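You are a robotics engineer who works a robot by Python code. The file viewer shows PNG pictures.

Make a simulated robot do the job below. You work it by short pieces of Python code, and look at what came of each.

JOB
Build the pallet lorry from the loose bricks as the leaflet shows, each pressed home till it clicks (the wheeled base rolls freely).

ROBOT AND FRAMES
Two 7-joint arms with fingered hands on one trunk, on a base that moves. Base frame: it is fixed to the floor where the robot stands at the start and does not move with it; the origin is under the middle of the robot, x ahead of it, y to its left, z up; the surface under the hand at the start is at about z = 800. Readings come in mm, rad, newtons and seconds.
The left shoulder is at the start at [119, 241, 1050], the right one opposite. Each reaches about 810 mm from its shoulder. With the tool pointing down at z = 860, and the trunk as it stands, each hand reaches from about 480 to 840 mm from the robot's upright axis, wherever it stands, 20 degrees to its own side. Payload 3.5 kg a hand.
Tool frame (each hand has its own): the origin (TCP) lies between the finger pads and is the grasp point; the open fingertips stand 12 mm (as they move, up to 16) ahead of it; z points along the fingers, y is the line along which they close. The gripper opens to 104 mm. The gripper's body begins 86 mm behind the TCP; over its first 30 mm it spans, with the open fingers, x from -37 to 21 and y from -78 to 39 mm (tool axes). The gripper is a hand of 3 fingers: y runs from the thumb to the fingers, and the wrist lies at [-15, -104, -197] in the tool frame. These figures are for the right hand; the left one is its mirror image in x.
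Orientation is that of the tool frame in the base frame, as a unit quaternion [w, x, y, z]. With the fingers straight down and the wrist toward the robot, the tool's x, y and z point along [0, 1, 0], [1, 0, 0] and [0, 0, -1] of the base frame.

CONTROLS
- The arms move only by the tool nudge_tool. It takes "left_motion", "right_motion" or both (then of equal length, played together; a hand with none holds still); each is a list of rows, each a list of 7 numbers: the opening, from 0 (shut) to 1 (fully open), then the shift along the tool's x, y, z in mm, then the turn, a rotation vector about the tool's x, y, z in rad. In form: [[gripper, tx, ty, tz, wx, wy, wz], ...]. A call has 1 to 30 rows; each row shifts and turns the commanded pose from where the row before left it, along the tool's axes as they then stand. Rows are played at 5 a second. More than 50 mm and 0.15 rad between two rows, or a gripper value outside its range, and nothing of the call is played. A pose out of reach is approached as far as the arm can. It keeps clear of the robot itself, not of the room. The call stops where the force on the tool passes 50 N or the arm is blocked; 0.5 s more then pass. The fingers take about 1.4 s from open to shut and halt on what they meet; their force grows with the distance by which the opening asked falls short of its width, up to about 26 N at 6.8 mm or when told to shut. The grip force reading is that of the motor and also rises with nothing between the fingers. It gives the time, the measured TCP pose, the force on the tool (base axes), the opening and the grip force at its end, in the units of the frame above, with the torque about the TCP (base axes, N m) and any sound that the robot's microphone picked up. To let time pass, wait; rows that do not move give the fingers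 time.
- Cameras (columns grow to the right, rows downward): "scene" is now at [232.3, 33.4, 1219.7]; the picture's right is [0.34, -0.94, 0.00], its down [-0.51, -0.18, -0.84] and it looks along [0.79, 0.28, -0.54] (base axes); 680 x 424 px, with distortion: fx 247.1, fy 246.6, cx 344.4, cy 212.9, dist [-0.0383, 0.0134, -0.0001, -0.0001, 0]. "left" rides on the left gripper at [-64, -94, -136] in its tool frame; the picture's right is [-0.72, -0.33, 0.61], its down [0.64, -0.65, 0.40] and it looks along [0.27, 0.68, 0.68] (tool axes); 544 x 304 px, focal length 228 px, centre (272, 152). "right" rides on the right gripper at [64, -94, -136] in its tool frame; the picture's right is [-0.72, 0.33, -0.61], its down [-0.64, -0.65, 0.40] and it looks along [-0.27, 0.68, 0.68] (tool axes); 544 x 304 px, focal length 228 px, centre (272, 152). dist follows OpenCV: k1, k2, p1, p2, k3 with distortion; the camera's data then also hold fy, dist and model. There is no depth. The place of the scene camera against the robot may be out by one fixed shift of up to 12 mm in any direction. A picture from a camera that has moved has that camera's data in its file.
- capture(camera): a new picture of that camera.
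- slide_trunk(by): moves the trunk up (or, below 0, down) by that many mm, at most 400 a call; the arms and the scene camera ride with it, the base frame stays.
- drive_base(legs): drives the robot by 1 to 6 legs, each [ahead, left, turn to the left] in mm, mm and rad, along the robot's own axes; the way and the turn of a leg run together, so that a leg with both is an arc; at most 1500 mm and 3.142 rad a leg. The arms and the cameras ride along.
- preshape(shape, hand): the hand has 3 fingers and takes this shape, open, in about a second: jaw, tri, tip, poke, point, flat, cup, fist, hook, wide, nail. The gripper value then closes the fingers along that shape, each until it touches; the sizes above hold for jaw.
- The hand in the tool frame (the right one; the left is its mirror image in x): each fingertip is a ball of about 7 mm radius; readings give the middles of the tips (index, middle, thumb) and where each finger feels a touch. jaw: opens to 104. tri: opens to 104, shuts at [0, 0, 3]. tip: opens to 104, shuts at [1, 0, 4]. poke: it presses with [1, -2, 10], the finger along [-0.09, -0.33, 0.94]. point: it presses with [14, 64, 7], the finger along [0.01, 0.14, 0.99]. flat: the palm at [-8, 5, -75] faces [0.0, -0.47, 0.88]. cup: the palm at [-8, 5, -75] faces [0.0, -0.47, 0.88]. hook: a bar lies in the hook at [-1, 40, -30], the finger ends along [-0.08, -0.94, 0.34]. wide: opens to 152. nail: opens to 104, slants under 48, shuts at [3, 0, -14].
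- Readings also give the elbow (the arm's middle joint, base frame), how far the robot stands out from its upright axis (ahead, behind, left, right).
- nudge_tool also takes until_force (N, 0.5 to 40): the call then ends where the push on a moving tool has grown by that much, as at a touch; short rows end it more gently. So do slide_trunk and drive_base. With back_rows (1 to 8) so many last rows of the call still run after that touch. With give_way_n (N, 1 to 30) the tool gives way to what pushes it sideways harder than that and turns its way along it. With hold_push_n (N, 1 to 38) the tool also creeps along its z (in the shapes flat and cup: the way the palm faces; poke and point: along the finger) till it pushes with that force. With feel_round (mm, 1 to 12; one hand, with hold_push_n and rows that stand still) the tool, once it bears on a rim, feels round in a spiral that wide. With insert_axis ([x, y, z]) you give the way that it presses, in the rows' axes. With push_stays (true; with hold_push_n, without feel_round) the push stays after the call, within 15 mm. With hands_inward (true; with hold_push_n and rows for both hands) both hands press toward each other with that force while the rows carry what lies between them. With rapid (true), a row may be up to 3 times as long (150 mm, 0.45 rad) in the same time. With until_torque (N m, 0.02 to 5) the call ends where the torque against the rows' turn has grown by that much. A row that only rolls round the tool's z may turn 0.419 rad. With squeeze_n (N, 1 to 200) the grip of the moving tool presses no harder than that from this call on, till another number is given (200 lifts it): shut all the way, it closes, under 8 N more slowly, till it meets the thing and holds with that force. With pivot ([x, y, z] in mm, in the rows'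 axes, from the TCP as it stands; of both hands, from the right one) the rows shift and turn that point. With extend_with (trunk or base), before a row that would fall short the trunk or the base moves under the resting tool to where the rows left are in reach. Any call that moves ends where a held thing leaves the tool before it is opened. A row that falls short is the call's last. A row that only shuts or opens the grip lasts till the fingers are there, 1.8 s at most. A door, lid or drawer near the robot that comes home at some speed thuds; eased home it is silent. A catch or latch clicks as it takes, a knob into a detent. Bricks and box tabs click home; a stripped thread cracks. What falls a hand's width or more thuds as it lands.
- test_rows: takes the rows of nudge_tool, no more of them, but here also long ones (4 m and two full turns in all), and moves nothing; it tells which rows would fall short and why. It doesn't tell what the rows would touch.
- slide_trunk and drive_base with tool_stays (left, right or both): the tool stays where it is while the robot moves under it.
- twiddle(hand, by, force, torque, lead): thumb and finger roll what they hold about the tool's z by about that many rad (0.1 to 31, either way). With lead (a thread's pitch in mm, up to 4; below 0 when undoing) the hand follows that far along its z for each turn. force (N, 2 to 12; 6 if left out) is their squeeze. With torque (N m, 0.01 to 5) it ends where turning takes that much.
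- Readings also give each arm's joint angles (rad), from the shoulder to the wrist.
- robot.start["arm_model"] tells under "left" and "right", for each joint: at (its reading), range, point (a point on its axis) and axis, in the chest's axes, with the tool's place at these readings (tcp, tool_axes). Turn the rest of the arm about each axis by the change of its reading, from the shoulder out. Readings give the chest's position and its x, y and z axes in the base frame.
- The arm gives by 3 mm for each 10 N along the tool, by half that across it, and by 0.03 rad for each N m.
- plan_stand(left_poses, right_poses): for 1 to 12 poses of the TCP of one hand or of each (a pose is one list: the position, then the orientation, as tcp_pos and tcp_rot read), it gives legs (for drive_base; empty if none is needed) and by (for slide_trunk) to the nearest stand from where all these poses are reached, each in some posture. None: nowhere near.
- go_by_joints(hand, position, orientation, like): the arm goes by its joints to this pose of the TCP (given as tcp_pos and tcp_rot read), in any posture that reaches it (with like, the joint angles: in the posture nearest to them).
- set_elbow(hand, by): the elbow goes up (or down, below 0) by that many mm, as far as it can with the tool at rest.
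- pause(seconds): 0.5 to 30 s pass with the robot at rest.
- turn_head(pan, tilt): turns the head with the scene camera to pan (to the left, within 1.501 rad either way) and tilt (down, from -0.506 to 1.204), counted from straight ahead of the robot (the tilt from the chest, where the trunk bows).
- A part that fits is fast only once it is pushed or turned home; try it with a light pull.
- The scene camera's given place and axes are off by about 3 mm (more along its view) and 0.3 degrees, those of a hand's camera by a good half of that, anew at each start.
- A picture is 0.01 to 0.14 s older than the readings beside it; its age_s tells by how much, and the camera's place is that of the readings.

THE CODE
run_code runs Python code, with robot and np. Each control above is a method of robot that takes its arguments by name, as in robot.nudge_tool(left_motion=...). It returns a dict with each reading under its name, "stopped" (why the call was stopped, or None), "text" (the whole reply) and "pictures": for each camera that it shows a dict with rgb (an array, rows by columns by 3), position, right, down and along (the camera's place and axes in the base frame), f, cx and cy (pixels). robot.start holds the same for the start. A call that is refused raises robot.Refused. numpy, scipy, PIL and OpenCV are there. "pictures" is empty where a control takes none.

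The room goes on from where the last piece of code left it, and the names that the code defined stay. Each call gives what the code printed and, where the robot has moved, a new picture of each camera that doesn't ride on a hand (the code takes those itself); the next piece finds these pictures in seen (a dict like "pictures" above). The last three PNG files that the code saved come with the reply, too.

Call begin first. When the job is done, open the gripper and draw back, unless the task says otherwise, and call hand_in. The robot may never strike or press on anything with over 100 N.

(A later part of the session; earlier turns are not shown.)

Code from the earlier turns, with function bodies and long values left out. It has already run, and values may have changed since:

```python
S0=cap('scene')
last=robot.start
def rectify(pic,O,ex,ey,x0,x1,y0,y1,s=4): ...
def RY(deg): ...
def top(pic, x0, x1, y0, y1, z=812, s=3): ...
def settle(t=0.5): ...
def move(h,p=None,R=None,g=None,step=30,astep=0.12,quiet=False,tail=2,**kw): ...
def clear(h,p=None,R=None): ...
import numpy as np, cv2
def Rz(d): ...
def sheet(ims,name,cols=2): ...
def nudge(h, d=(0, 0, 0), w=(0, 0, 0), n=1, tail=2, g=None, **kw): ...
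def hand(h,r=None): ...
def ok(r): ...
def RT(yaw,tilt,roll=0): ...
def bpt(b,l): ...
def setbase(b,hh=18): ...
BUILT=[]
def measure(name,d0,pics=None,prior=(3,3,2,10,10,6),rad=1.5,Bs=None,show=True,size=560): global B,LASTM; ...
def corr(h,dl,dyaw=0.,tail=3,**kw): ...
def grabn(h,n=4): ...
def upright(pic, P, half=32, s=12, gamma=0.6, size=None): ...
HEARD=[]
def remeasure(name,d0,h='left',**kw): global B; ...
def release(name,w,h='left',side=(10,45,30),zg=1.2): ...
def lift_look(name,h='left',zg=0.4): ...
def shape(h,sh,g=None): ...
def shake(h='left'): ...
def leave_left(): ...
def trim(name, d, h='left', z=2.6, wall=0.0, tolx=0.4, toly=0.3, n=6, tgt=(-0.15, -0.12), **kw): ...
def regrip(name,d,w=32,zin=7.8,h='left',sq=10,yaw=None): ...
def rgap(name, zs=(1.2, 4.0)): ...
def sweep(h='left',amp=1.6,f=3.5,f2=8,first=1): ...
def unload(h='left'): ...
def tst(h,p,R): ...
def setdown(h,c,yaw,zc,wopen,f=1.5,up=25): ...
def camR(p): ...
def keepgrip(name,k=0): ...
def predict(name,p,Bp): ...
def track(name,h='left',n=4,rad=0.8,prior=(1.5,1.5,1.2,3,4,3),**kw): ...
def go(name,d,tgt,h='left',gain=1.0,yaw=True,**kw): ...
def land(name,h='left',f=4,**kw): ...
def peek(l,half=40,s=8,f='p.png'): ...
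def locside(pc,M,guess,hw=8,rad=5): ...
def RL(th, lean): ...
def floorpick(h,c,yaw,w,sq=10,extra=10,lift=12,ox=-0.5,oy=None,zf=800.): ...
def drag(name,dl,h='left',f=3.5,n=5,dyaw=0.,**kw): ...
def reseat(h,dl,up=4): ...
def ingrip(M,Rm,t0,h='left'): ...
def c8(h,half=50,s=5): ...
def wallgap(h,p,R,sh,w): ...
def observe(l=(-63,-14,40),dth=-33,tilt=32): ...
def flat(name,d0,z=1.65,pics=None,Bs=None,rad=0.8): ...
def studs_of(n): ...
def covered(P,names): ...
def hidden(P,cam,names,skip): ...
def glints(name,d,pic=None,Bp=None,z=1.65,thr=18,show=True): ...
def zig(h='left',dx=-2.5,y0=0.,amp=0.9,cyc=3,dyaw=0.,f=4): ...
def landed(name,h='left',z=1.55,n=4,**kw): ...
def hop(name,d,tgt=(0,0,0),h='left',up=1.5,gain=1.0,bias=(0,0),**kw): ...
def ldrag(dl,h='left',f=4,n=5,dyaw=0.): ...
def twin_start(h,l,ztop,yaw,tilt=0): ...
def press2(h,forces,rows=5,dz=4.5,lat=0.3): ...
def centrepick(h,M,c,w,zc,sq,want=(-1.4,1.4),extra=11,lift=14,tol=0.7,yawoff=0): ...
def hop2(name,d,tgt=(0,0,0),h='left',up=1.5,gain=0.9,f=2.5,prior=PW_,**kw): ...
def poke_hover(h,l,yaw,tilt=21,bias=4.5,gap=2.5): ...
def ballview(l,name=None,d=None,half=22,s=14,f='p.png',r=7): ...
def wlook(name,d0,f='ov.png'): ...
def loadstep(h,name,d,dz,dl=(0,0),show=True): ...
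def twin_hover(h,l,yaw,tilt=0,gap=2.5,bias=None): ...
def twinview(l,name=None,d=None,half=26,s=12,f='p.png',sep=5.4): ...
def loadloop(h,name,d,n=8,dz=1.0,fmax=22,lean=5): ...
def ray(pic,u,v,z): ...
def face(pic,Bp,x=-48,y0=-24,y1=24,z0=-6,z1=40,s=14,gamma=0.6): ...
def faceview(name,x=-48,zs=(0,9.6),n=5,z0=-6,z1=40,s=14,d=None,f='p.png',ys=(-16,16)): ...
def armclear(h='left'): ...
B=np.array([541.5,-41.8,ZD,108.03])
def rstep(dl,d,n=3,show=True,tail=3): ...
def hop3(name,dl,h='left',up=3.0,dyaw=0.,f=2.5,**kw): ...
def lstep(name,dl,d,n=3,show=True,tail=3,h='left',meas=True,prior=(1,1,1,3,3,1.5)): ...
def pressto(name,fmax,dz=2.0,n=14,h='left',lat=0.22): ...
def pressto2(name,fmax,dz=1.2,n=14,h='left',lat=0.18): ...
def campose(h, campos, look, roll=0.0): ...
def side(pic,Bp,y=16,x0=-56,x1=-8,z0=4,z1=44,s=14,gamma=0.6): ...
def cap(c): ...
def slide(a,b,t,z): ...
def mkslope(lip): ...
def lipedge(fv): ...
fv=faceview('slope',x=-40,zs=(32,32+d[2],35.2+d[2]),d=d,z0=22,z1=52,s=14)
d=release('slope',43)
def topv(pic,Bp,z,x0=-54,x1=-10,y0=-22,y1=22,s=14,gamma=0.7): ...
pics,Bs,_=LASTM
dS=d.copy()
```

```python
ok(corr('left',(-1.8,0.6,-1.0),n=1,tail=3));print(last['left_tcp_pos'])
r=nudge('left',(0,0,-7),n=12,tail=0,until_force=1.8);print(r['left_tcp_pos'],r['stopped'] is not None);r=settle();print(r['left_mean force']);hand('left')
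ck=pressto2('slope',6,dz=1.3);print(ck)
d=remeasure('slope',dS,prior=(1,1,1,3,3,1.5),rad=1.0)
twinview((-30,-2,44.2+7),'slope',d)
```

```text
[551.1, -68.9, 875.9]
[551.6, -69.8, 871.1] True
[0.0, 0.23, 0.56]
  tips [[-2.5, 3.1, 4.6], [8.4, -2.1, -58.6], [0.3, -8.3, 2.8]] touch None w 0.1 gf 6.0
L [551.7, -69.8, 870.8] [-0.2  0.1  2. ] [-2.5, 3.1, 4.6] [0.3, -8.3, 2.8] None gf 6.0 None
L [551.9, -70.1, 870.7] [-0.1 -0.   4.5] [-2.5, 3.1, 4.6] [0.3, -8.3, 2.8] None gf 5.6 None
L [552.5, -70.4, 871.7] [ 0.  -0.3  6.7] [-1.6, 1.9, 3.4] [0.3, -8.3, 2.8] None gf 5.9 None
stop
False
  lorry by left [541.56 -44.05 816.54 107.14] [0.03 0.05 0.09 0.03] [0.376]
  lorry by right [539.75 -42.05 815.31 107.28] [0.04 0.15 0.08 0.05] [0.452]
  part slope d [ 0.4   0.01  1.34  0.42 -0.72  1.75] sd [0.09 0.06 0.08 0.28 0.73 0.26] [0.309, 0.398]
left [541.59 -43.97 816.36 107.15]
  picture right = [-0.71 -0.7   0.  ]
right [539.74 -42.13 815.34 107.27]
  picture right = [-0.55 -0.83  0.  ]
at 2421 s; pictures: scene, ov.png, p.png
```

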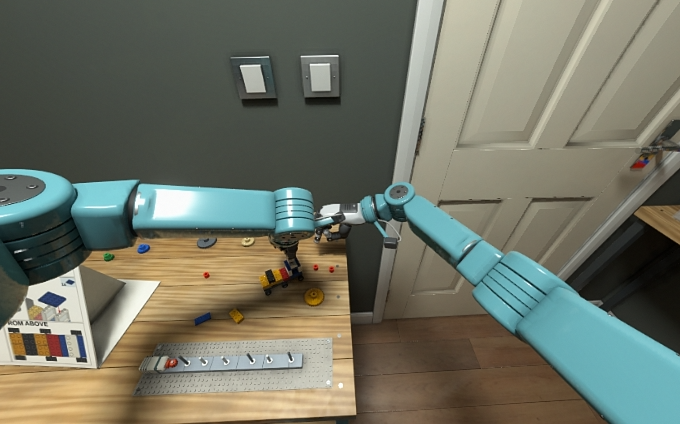

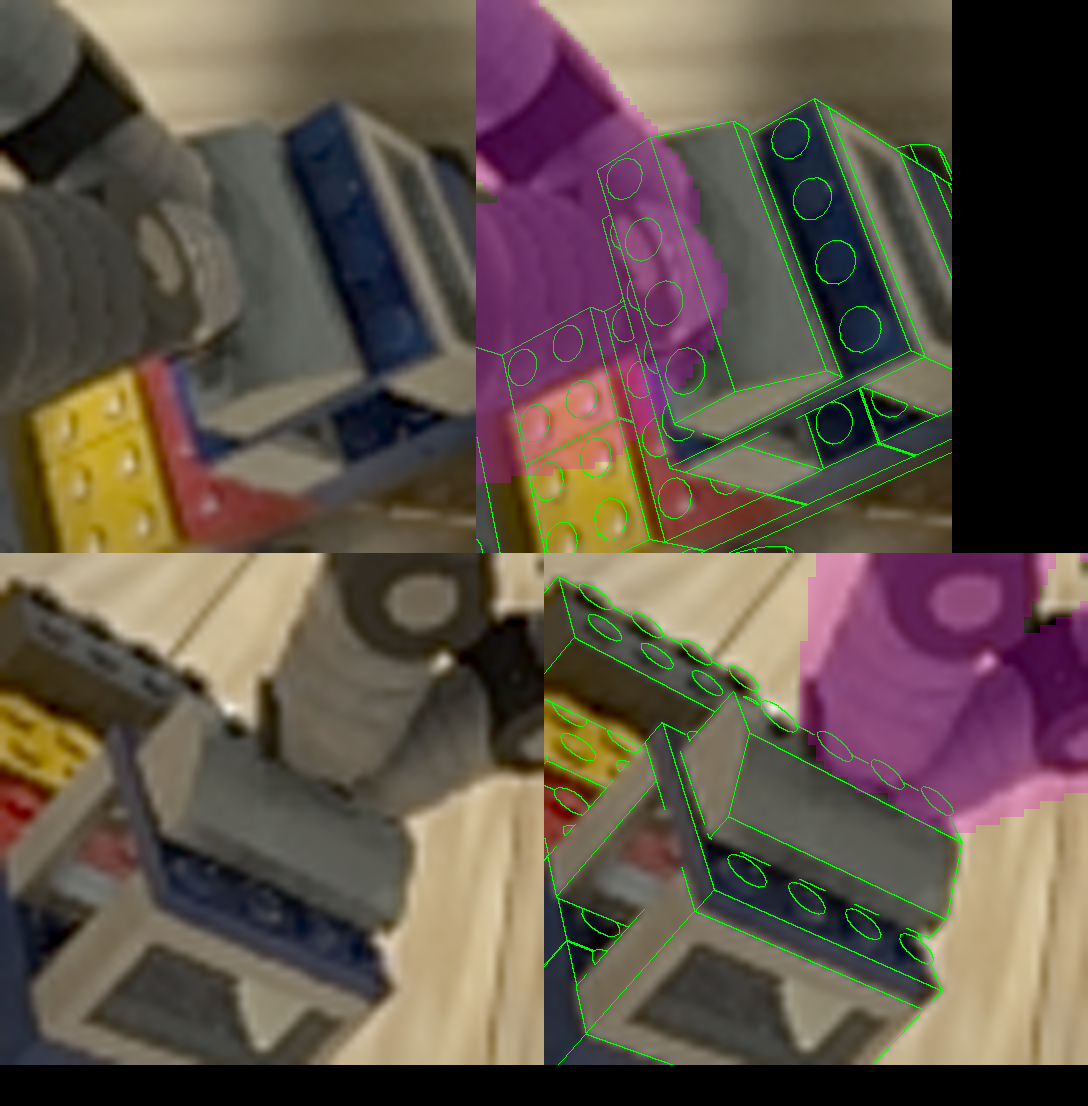

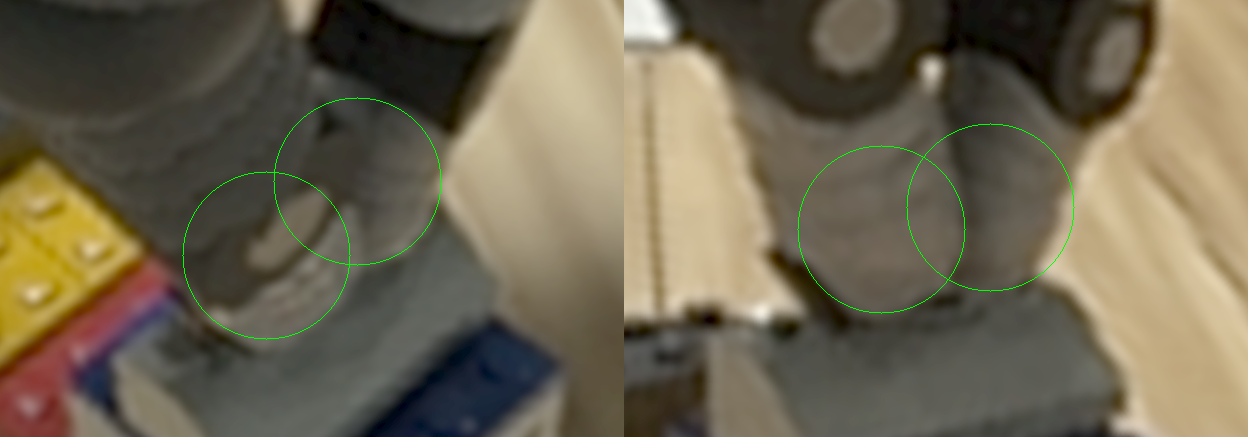

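```python
ck=pressto2('slope',15.5,dz=1.3);print(ck)
d=remeasure('slope',d,prior=(1,1,1,3,3,1.5),rad=1.0)
twinview((-30,-2,43.8+7),'slope',d)
```

```text
L [552.8, -70.9, 871.6] [-0.1  0.   9.9] [-1.6, 1.9, 3.4] [0.3, -8.3, 2.8] None gf 6.1 None
L [552.5, -70.3, 871.6] [ 0.  -0.2 10. ] [-1.6, 1.9, 3.4] [0.3, -8.3, 2.8] None gf 5.9 None
L [553.0, -70.7, 871.5] [-0.2  1.7 13.6] [-1.6, 1.9, 3.4] [0.3, -8.3, 2.8] None gf 6.8 None
L [553.6, -71.4, 869.9] [-0.1  1.5 15.8] [-1.6, 1.9, 3.4] [0.3, -8.3, 2.8] None gf 5.9 None
stop
False
  lorry by left [542.2  -45.43 815.78 107.09] [0.03 0.05 0.09 0.03] [0.376]
  lorry by right [540.35 -42.36 815.36 107.27] [0.04 0.16 0.09 0.05] [0.443]
  part slope d [ 0.36 -0.    1.16  0.86 -1.81  1.34] sd [0.09 0.07 0.11 0.29 0.71 0.28] [0.322, 0.404]
left [542.22 -45.43 815.78 107.06]
  picture right = [-0.71 -0.71  0.  ]
right [540.36 -42.37 815.36 107.27]
  picture right = [-0.56 -0.83  0.  ]
at 2427 s; pictures: scene, ov.png, p.png
```

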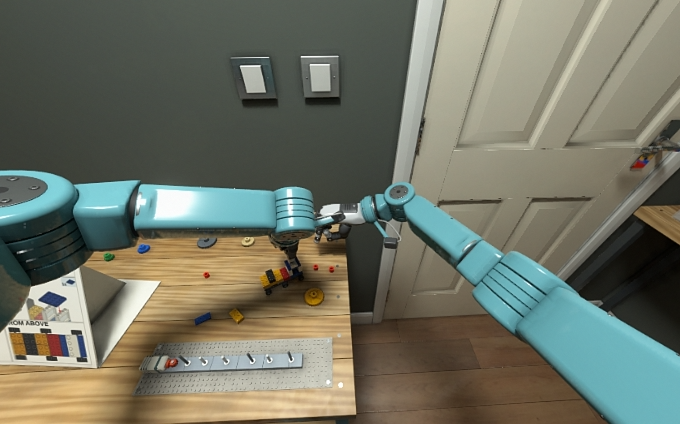

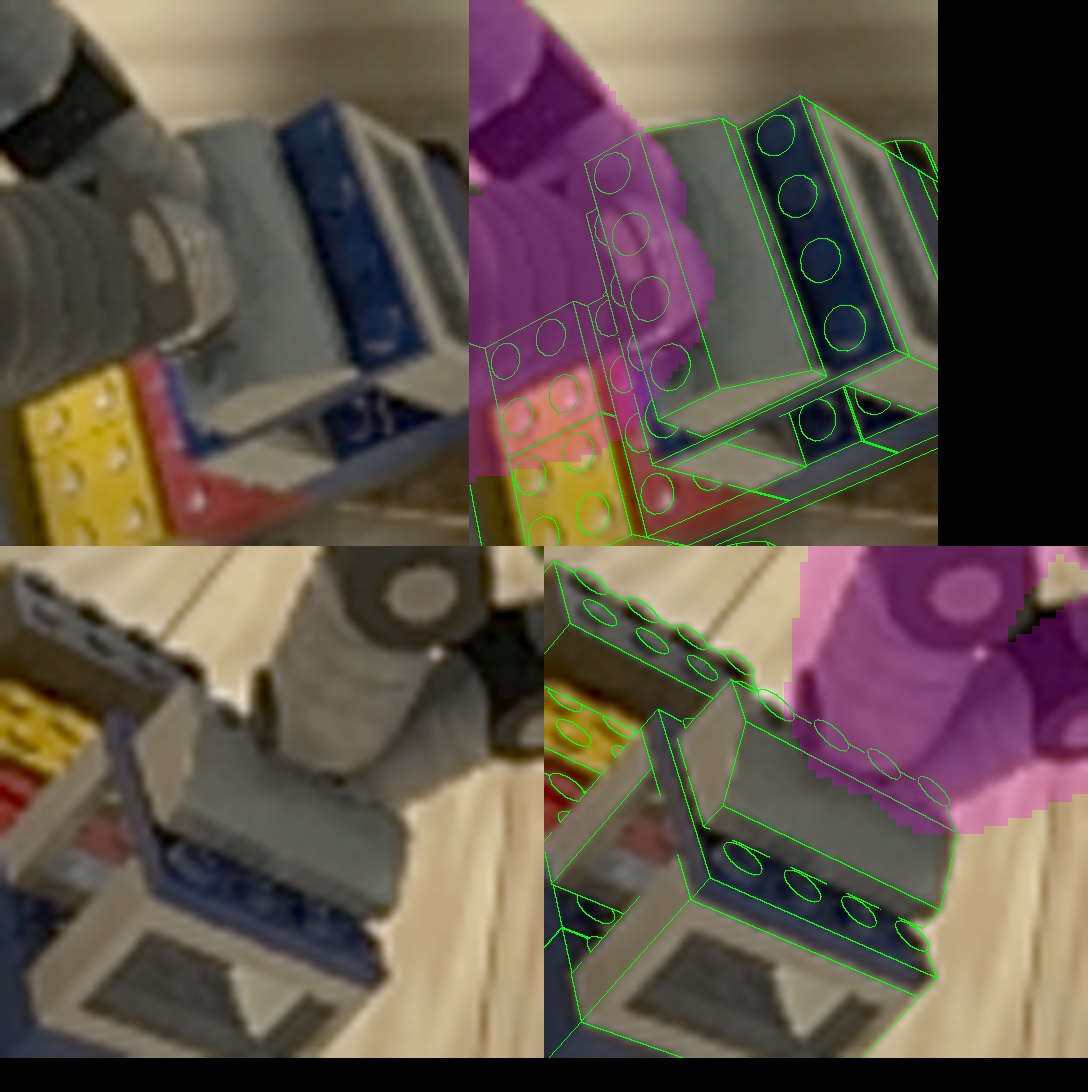

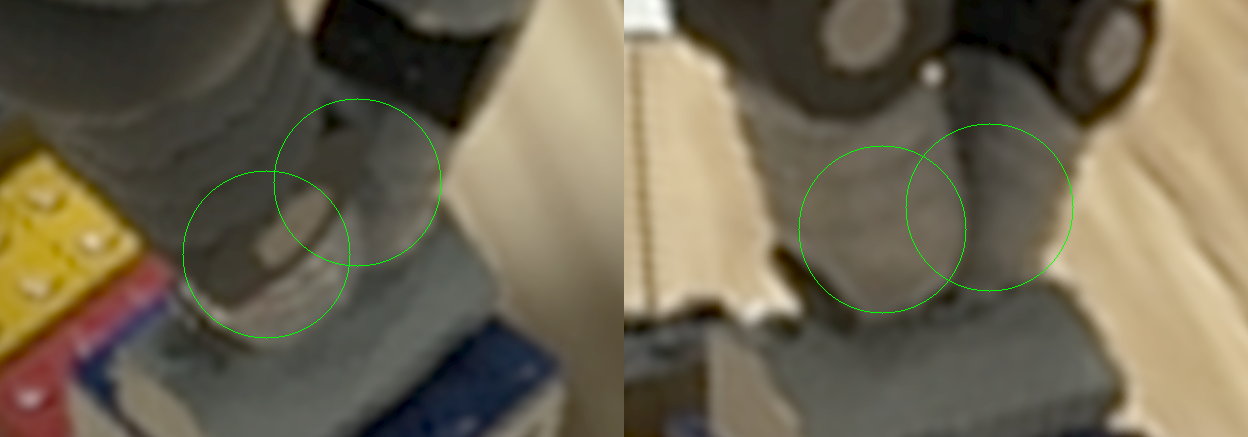

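```python
ck=pressto2('slope',27,dz=1.3);print(ck)
d=remeasure('slope',d-[0,0,0.5,0,0,0],prior=(1,1,1,3,3,1.5),rad=1.0)
twinview((-30,-2,43.3+7),'slope',d)
```

```text
L [553.5, -71.4, 869.9] [ 0.2  0.6 17.4] [-1.6, 1.9, 3.4] [0.3, -8.3, 2.8] [[-1.3, 1.3, 8.2], None, [-1.0, -6.5, 8.0]] gf 6.2 None
L [553.6, -71.6, 869.9] [-0.2  0.5 19.3] [-1.6, 1.9, 3.4] [0.3, -8.3, 2.8] [[-1.9, 1.5, 8.1], None, [-1.4, -7.3, 8.0]] gf 6.4 None
L [552.4, -73.2, 870.3] [ 0.1  0.2 20.8] [-1.6, 1.9, 3.4] [0.3, -8.3, 2.8] [[-2.1, 2.0, 7.9], None, [-0.7, -6.7, 7.9]] gf 6.5 None
L [552.6, -73.7, 870.2] [ 0.1  1.  22.8] [-1.6, 1.9, 3.4] [0.3, -8.3, 2.8] [[-2.4, 1.5, 7.8], None, [-1.0, -8.2, 8.6]] gf 5.8 None
   !!! 2433.2 heard: click
L [552.7, -73.0, 868.7] [-0.1  0.6 23.4] [-1.6, 1.9, 3.4] [0.3, -8.3, 2.8] [[-1.8, 1.9, 8.2], None, [-1.0, -6.3, 8.4]] gf 6.4 None
True
  lorry by left [541.7  -45.59 815.47 107.15] [0.03 0.05 0.08 0.04] [0.375]
  lorry by right [540.62 -43.61 815.02 107.2 ] [0.04 0.15 0.08 0.05] [0.451]
  part slope d [ 0.38  0.04  0.04  0.92 -1.56  1.26] sd [0.09 0.06 0.1  0.27 0.73 0.25] [0.299, 0.383]
left [541.66 -45.64 815.56 107.18]
  picture right = [-0.71 -0.7   0.  ]
right [540.61 -43.62 815.04 107.21]
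  picture right = [-0.56 -0.83  0.  ]
at 2433 s; pictures: scene, ov.png, p.png
```

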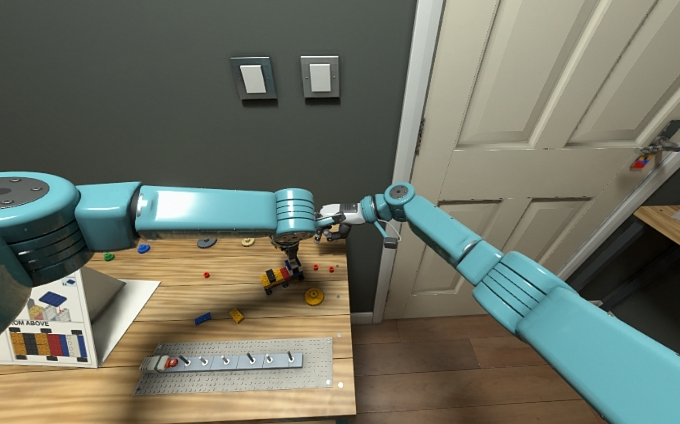

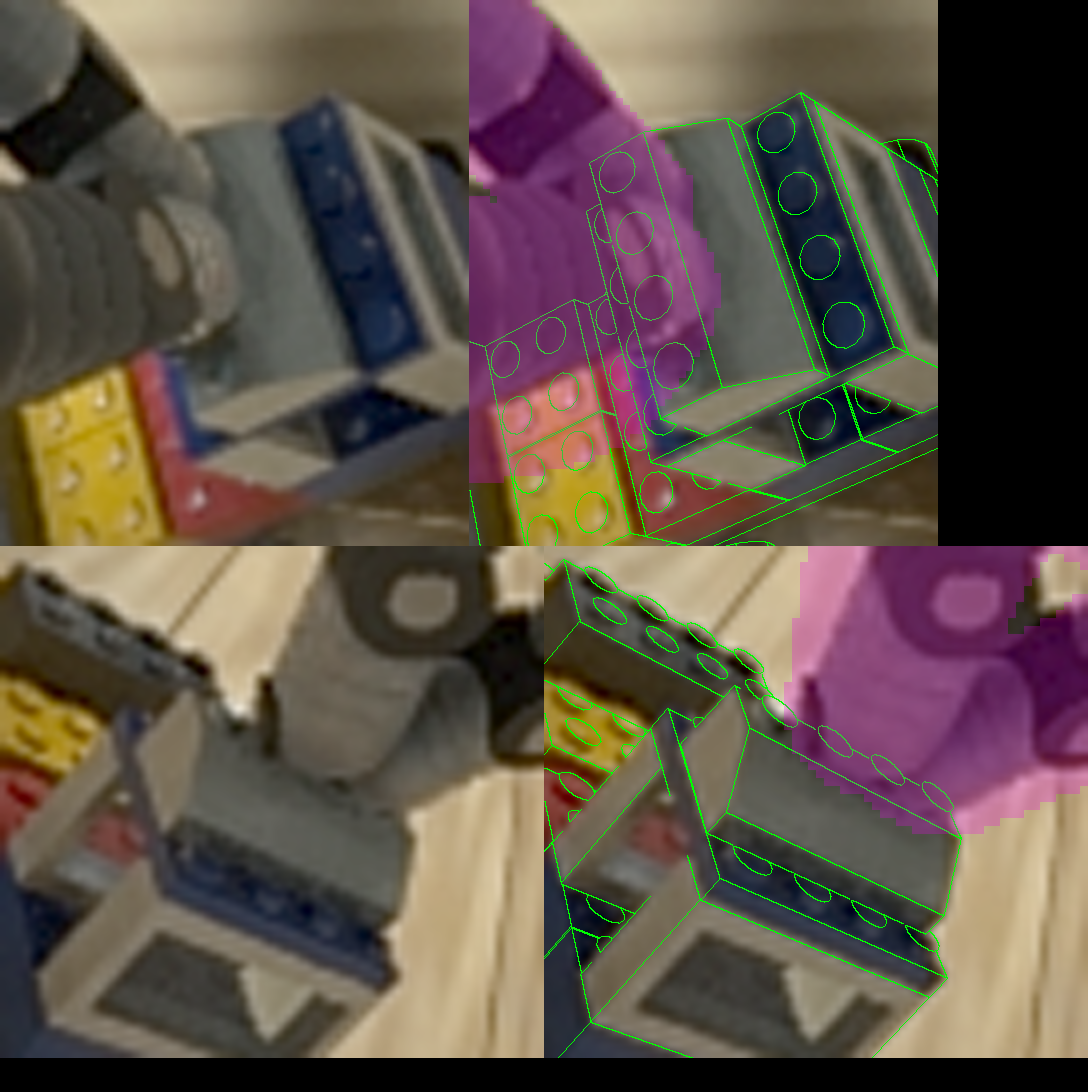

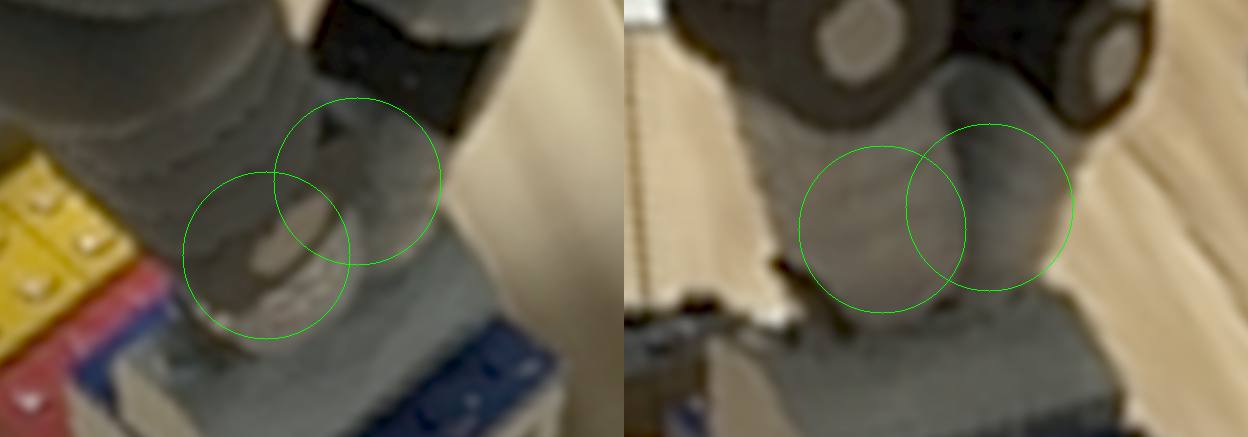

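```python
ok(nudge('left',(0,0,16),n=12,tail=0));d=lift_look('slope',zg=0.0)
BUILT.append('slope');setbase(B,60)
pl=grabn('left',4);pr=grabn('right',4);c=bpt(B,(0,0,14))
sheet([upright(pl,c,half=70,s=7),upright(pr,c,half=70,s=7)],'p.png',1)
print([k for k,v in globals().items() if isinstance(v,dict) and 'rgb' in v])
import os;print([f for f in os.listdir('.') if f.endswith('.png')])
```

```text
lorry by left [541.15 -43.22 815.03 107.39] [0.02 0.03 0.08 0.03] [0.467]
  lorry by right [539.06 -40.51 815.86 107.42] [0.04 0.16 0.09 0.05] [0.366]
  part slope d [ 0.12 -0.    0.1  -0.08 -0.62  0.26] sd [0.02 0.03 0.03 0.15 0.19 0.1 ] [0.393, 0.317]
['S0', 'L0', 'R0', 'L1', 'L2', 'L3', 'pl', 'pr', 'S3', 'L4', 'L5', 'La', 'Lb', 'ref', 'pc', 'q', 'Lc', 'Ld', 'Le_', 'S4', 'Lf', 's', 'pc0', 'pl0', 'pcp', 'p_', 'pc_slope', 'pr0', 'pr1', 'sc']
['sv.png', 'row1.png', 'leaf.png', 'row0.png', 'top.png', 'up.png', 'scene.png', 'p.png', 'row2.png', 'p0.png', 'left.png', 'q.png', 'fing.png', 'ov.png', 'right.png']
at 2440 s; pictures: scene, ov.png, p.png
```

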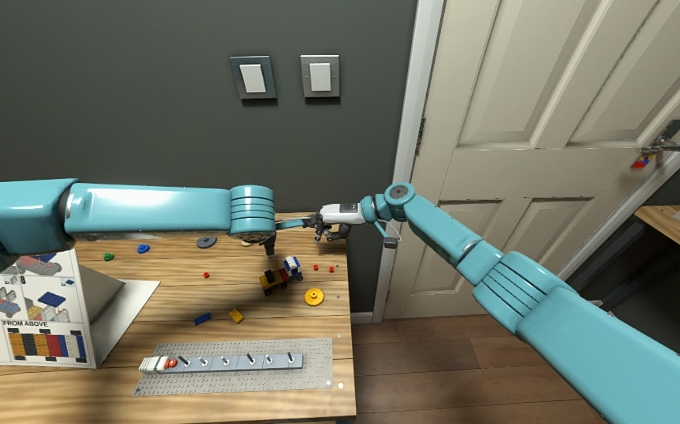

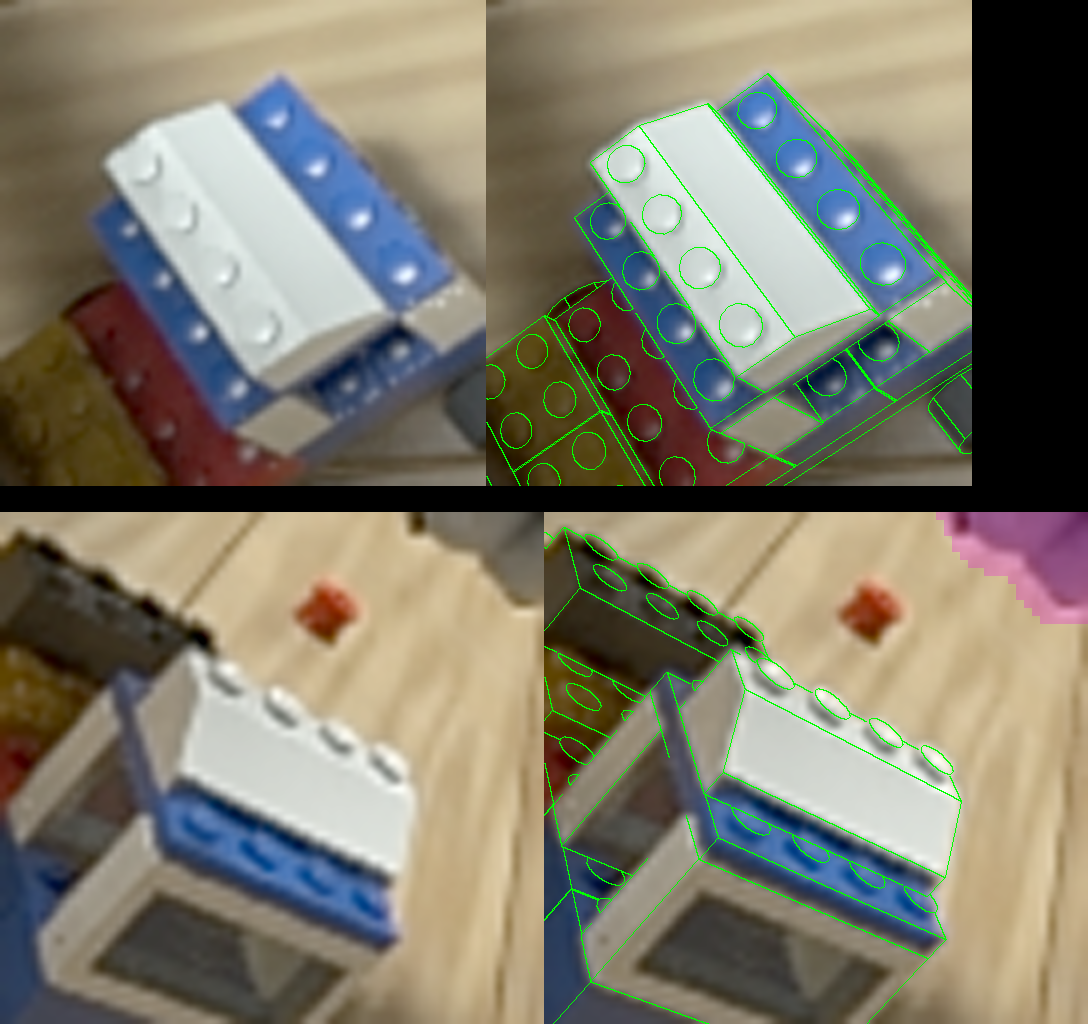

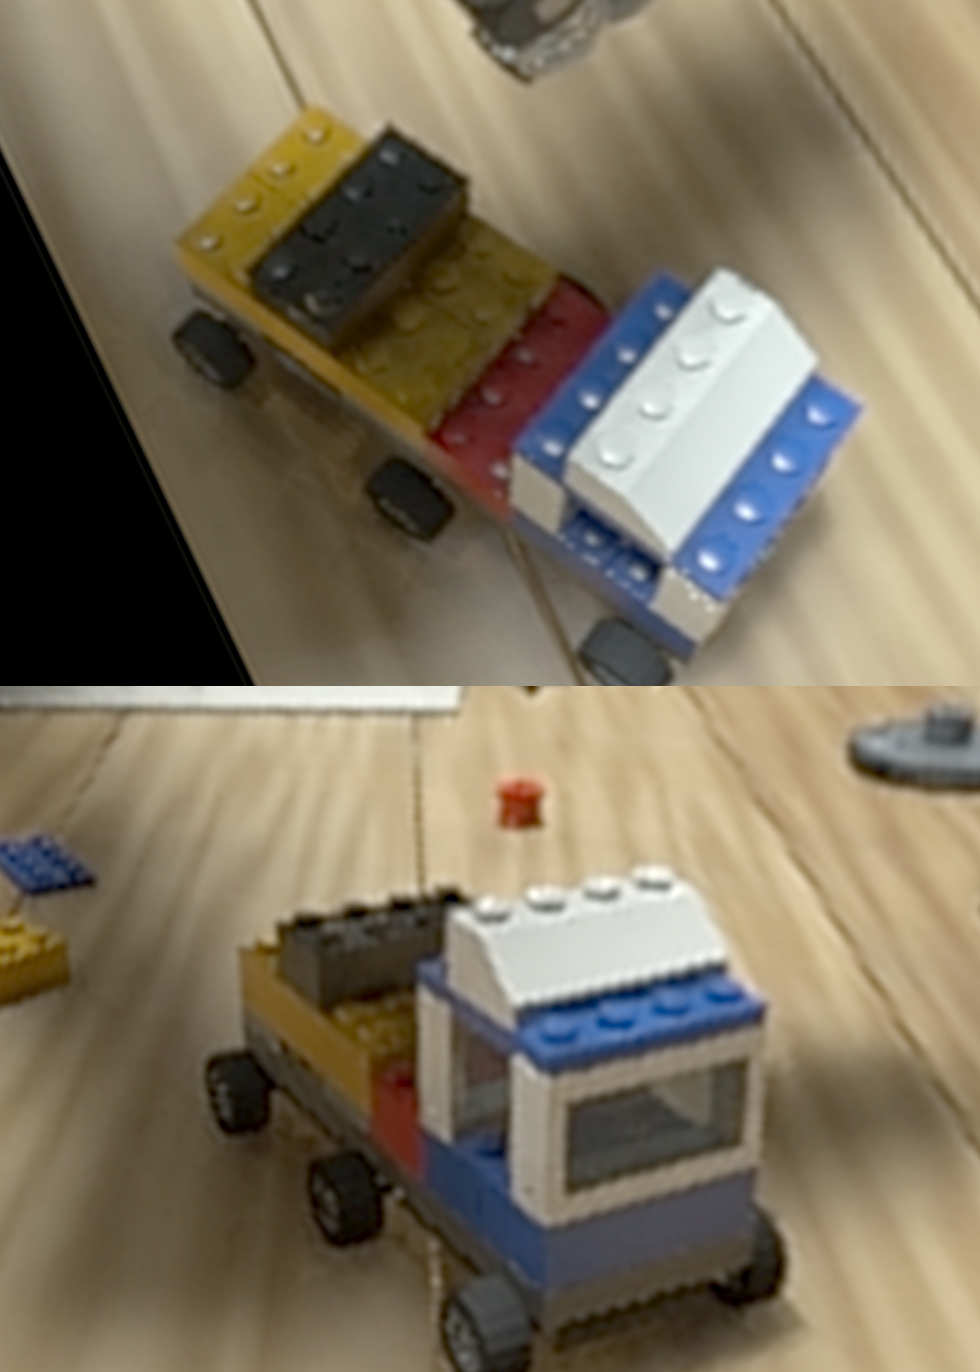

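```python
for a,b in(('leaf.png','c1.png'),('row2.png','c2.png'),('row1.png','c3.png')):
    im=cv2.imread(a);print(a,im.shape);cv2.imwrite(b,im)
```

```text
leaf.png (1020, 1380, 3)
row2.png (1288, 1484, 3)
row1.png (1288, 1484, 3)
at 2440 s; pictures: c1.png, c2.png, c3.png
```

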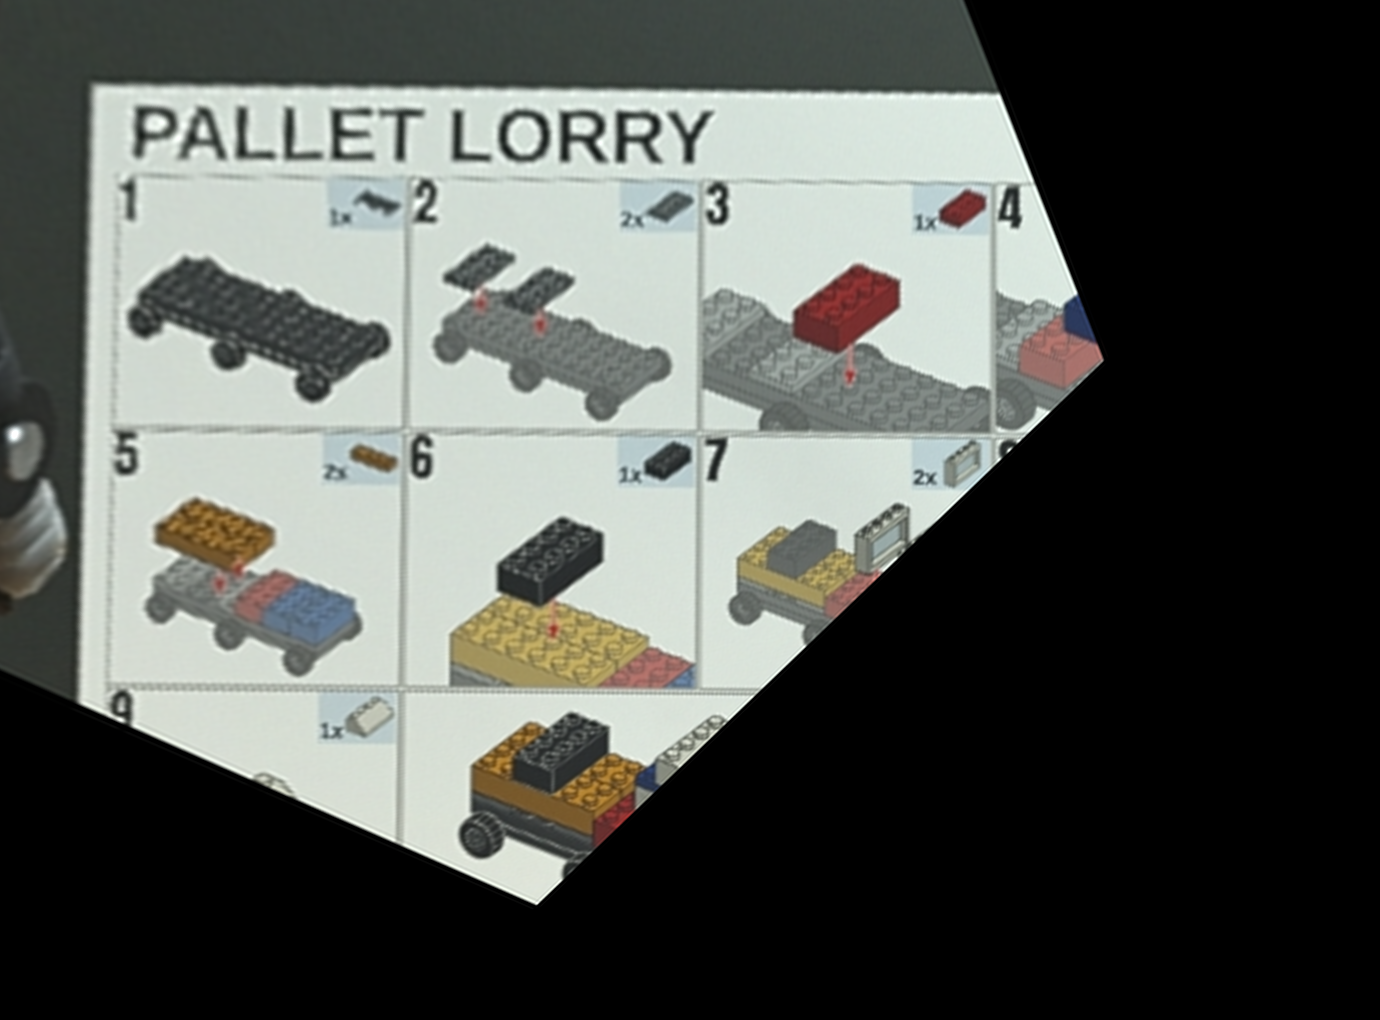

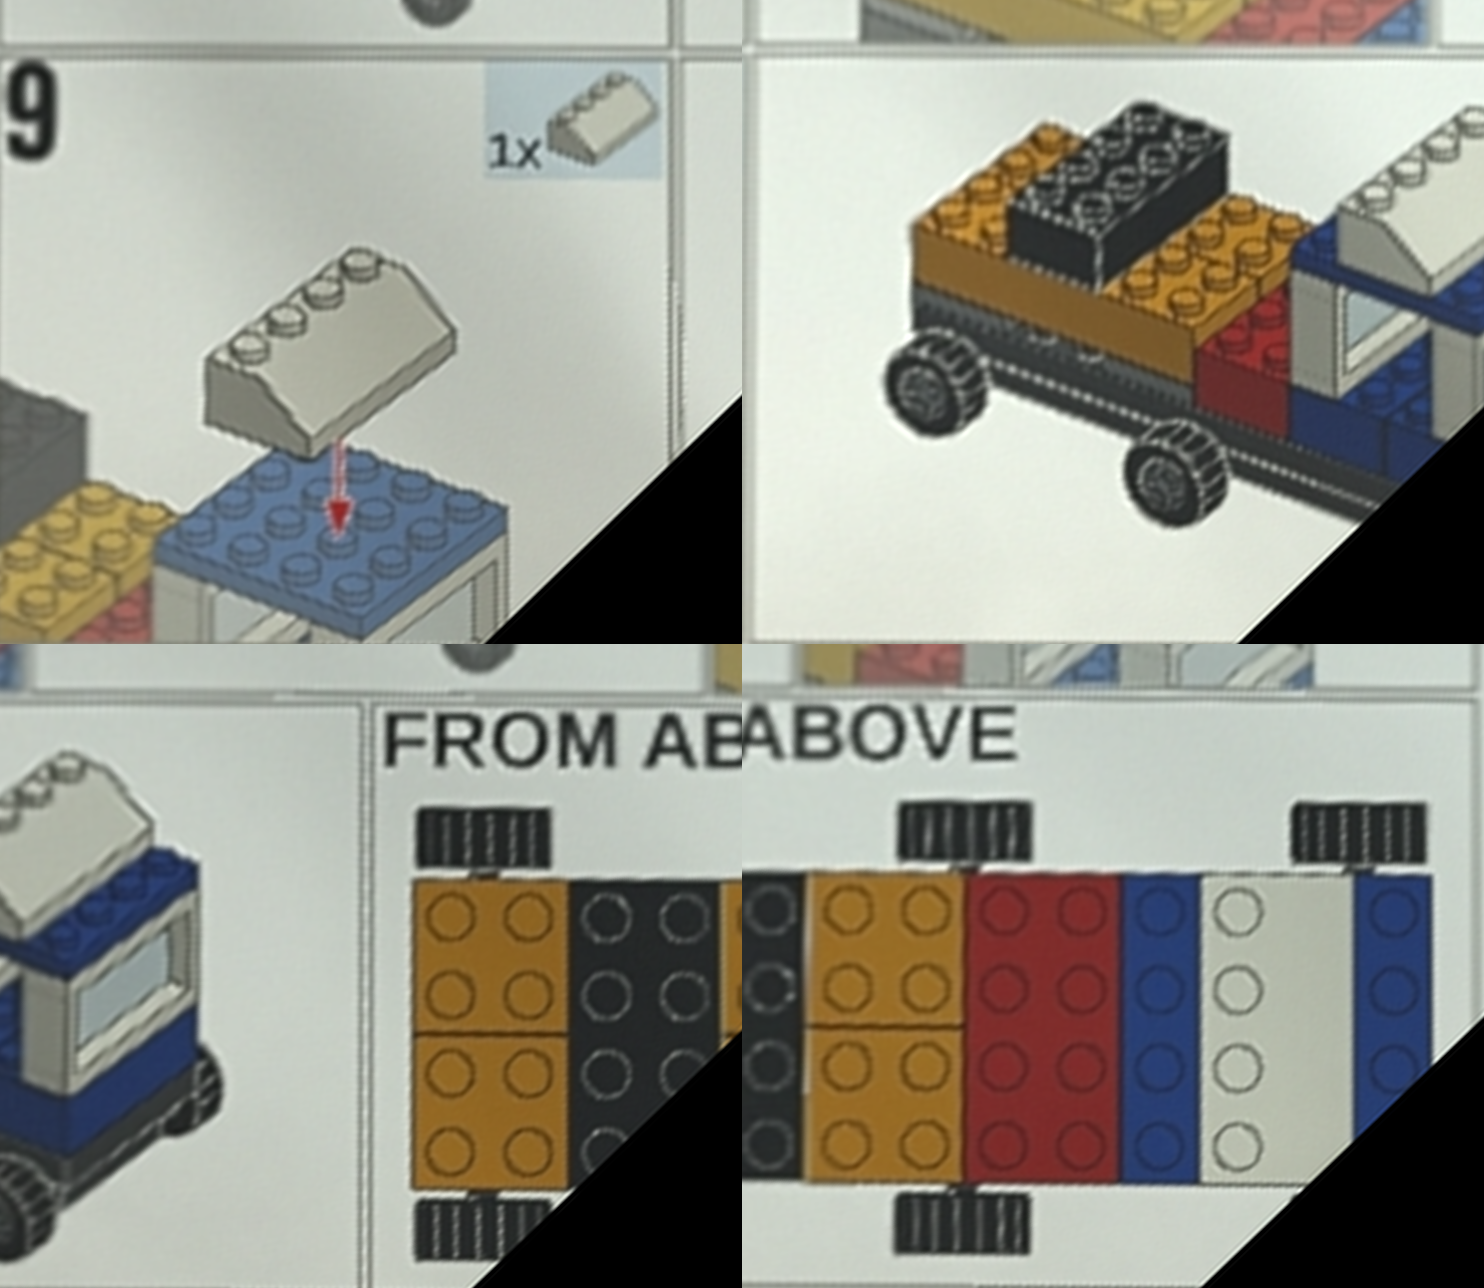

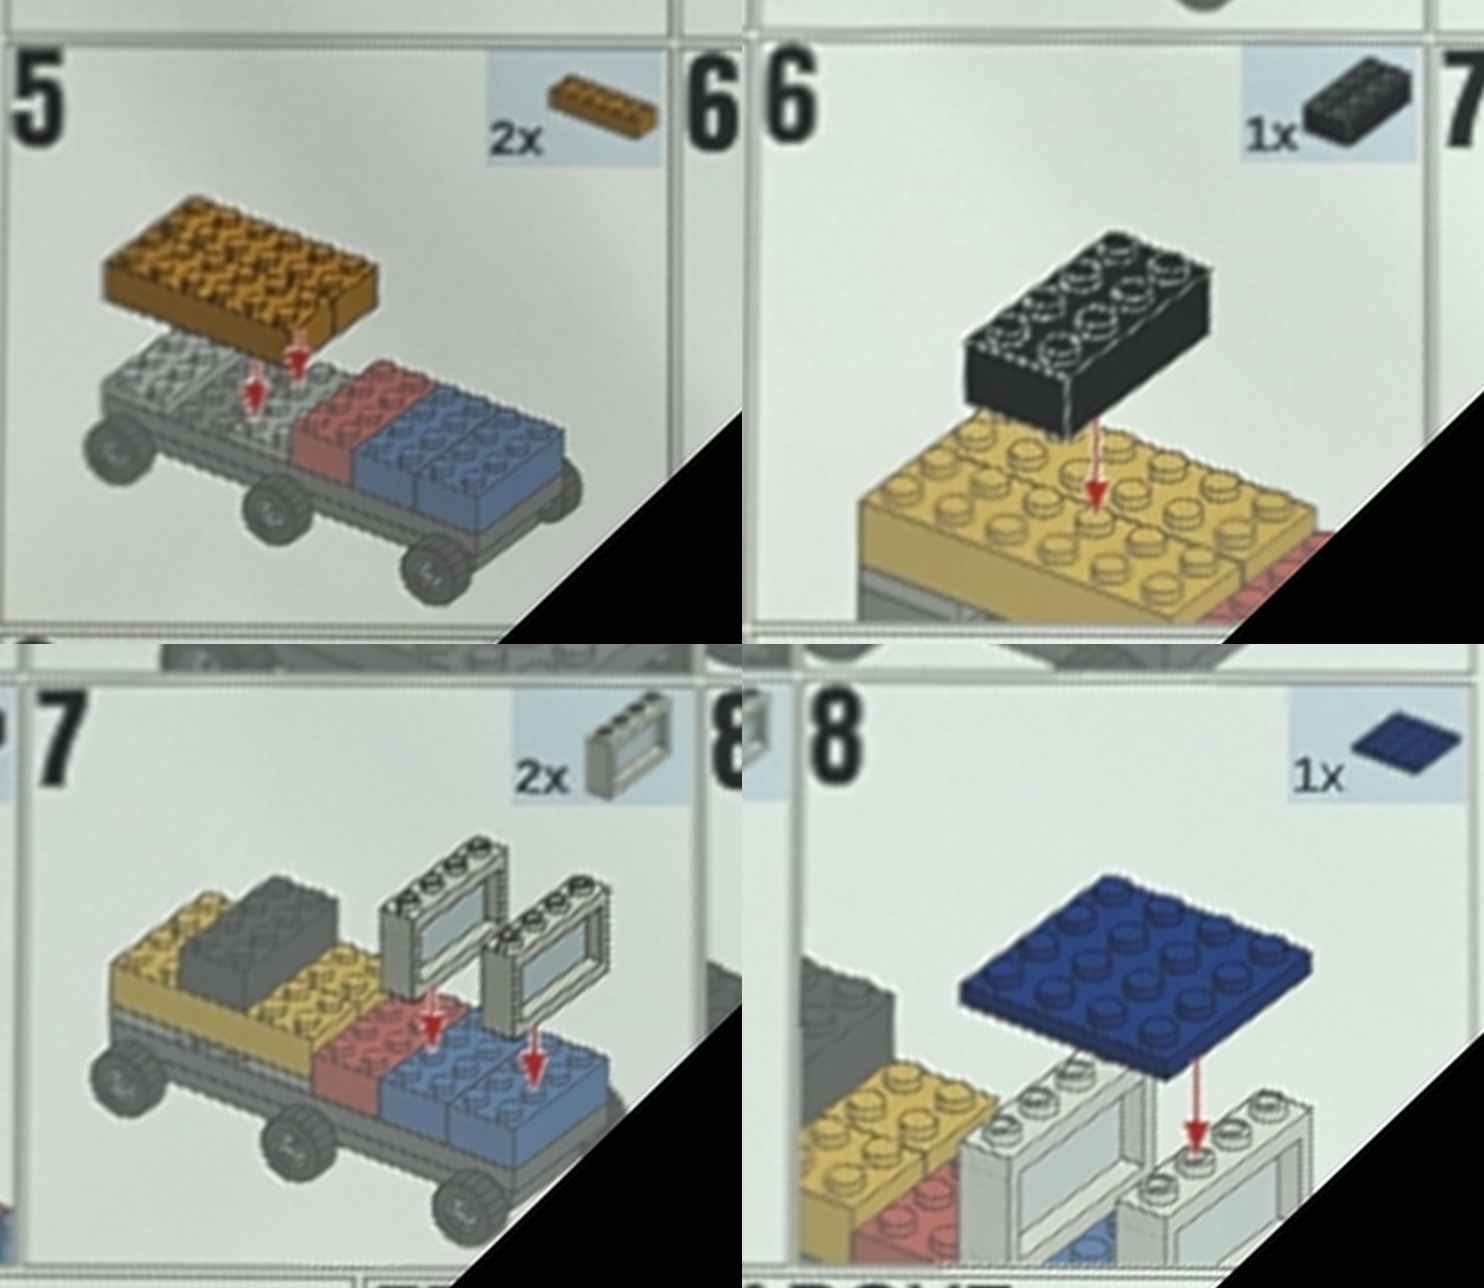

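```python
ok(move('left',(545,10,960),RY(20),quiet=True));armclear()
ok(move('right',(560,-190,950),RT(50,20),quiet=True));clear('right')
shape('left','jaw');shape('right','jaw')
ok(move('left',(500,40,990),RY(20),g=1.0,quiet=True));armclear()
ok(move('right',(500,-250,990),RT(20,10),g=1.0,quiet=True));clear('right')
r=settle(2);print(r['left_grip_width'],r['right_grip_width'],r['left_tcp_pos'],r['right_tcp_pos'],HEARD[-2:])
sc=cap('scene');pl=grabn('left',3)
sheet([upright(sc,bpt(B,(0,0,14)),half=90,s=5),upright(pl,bpt(B,(0,0,14)),half=75,s=6)],'p.png',1)
sheet([np.clip(top(S0,300,850,-260,450,z=803,s=1),0,255).astype(np.uint8),np.clip(top(sc,300,850,-260,450,z=803,s=1),0,255).astype(np.uint8)],'q.png',2)
```

```text
forearm-leaflet 214 elbow [ 376.   258.5 1205. ] wrist [ 442.  -11. 1160.] joints [1.923, 0.634, -1.81, 1.943, 1.04, -1.564, 1.843]
right (wall,leaflet) {'tcp': (231, 465), 'wrist': (303, 594), 'cam': (355, 530), 'fore': (362, 668), 'elbow': (481, 827)}
  forearm-leaflet 237 elbow [ 354.7  292.1 1217.8] wrist [ 396.   17. 1186.] joints [1.988, 0.763, -1.782, 2.166, 1.089, -1.644, 1.897]
right (wall,leaflet) {'tcp': (278, 520), 'wrist': (390, 606), 'cam': (411, 525), 'fore': (424, 689), 'elbow': (493, 861)}
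102.8 101.1 [500.0, 37.6, 989.7] [501.0, -250.1, 989.6] [(1990.5, 'heard: click'), (2433.2, 'heard: click')]
at 2450 s; pictures: scene, p.png, q.png
```

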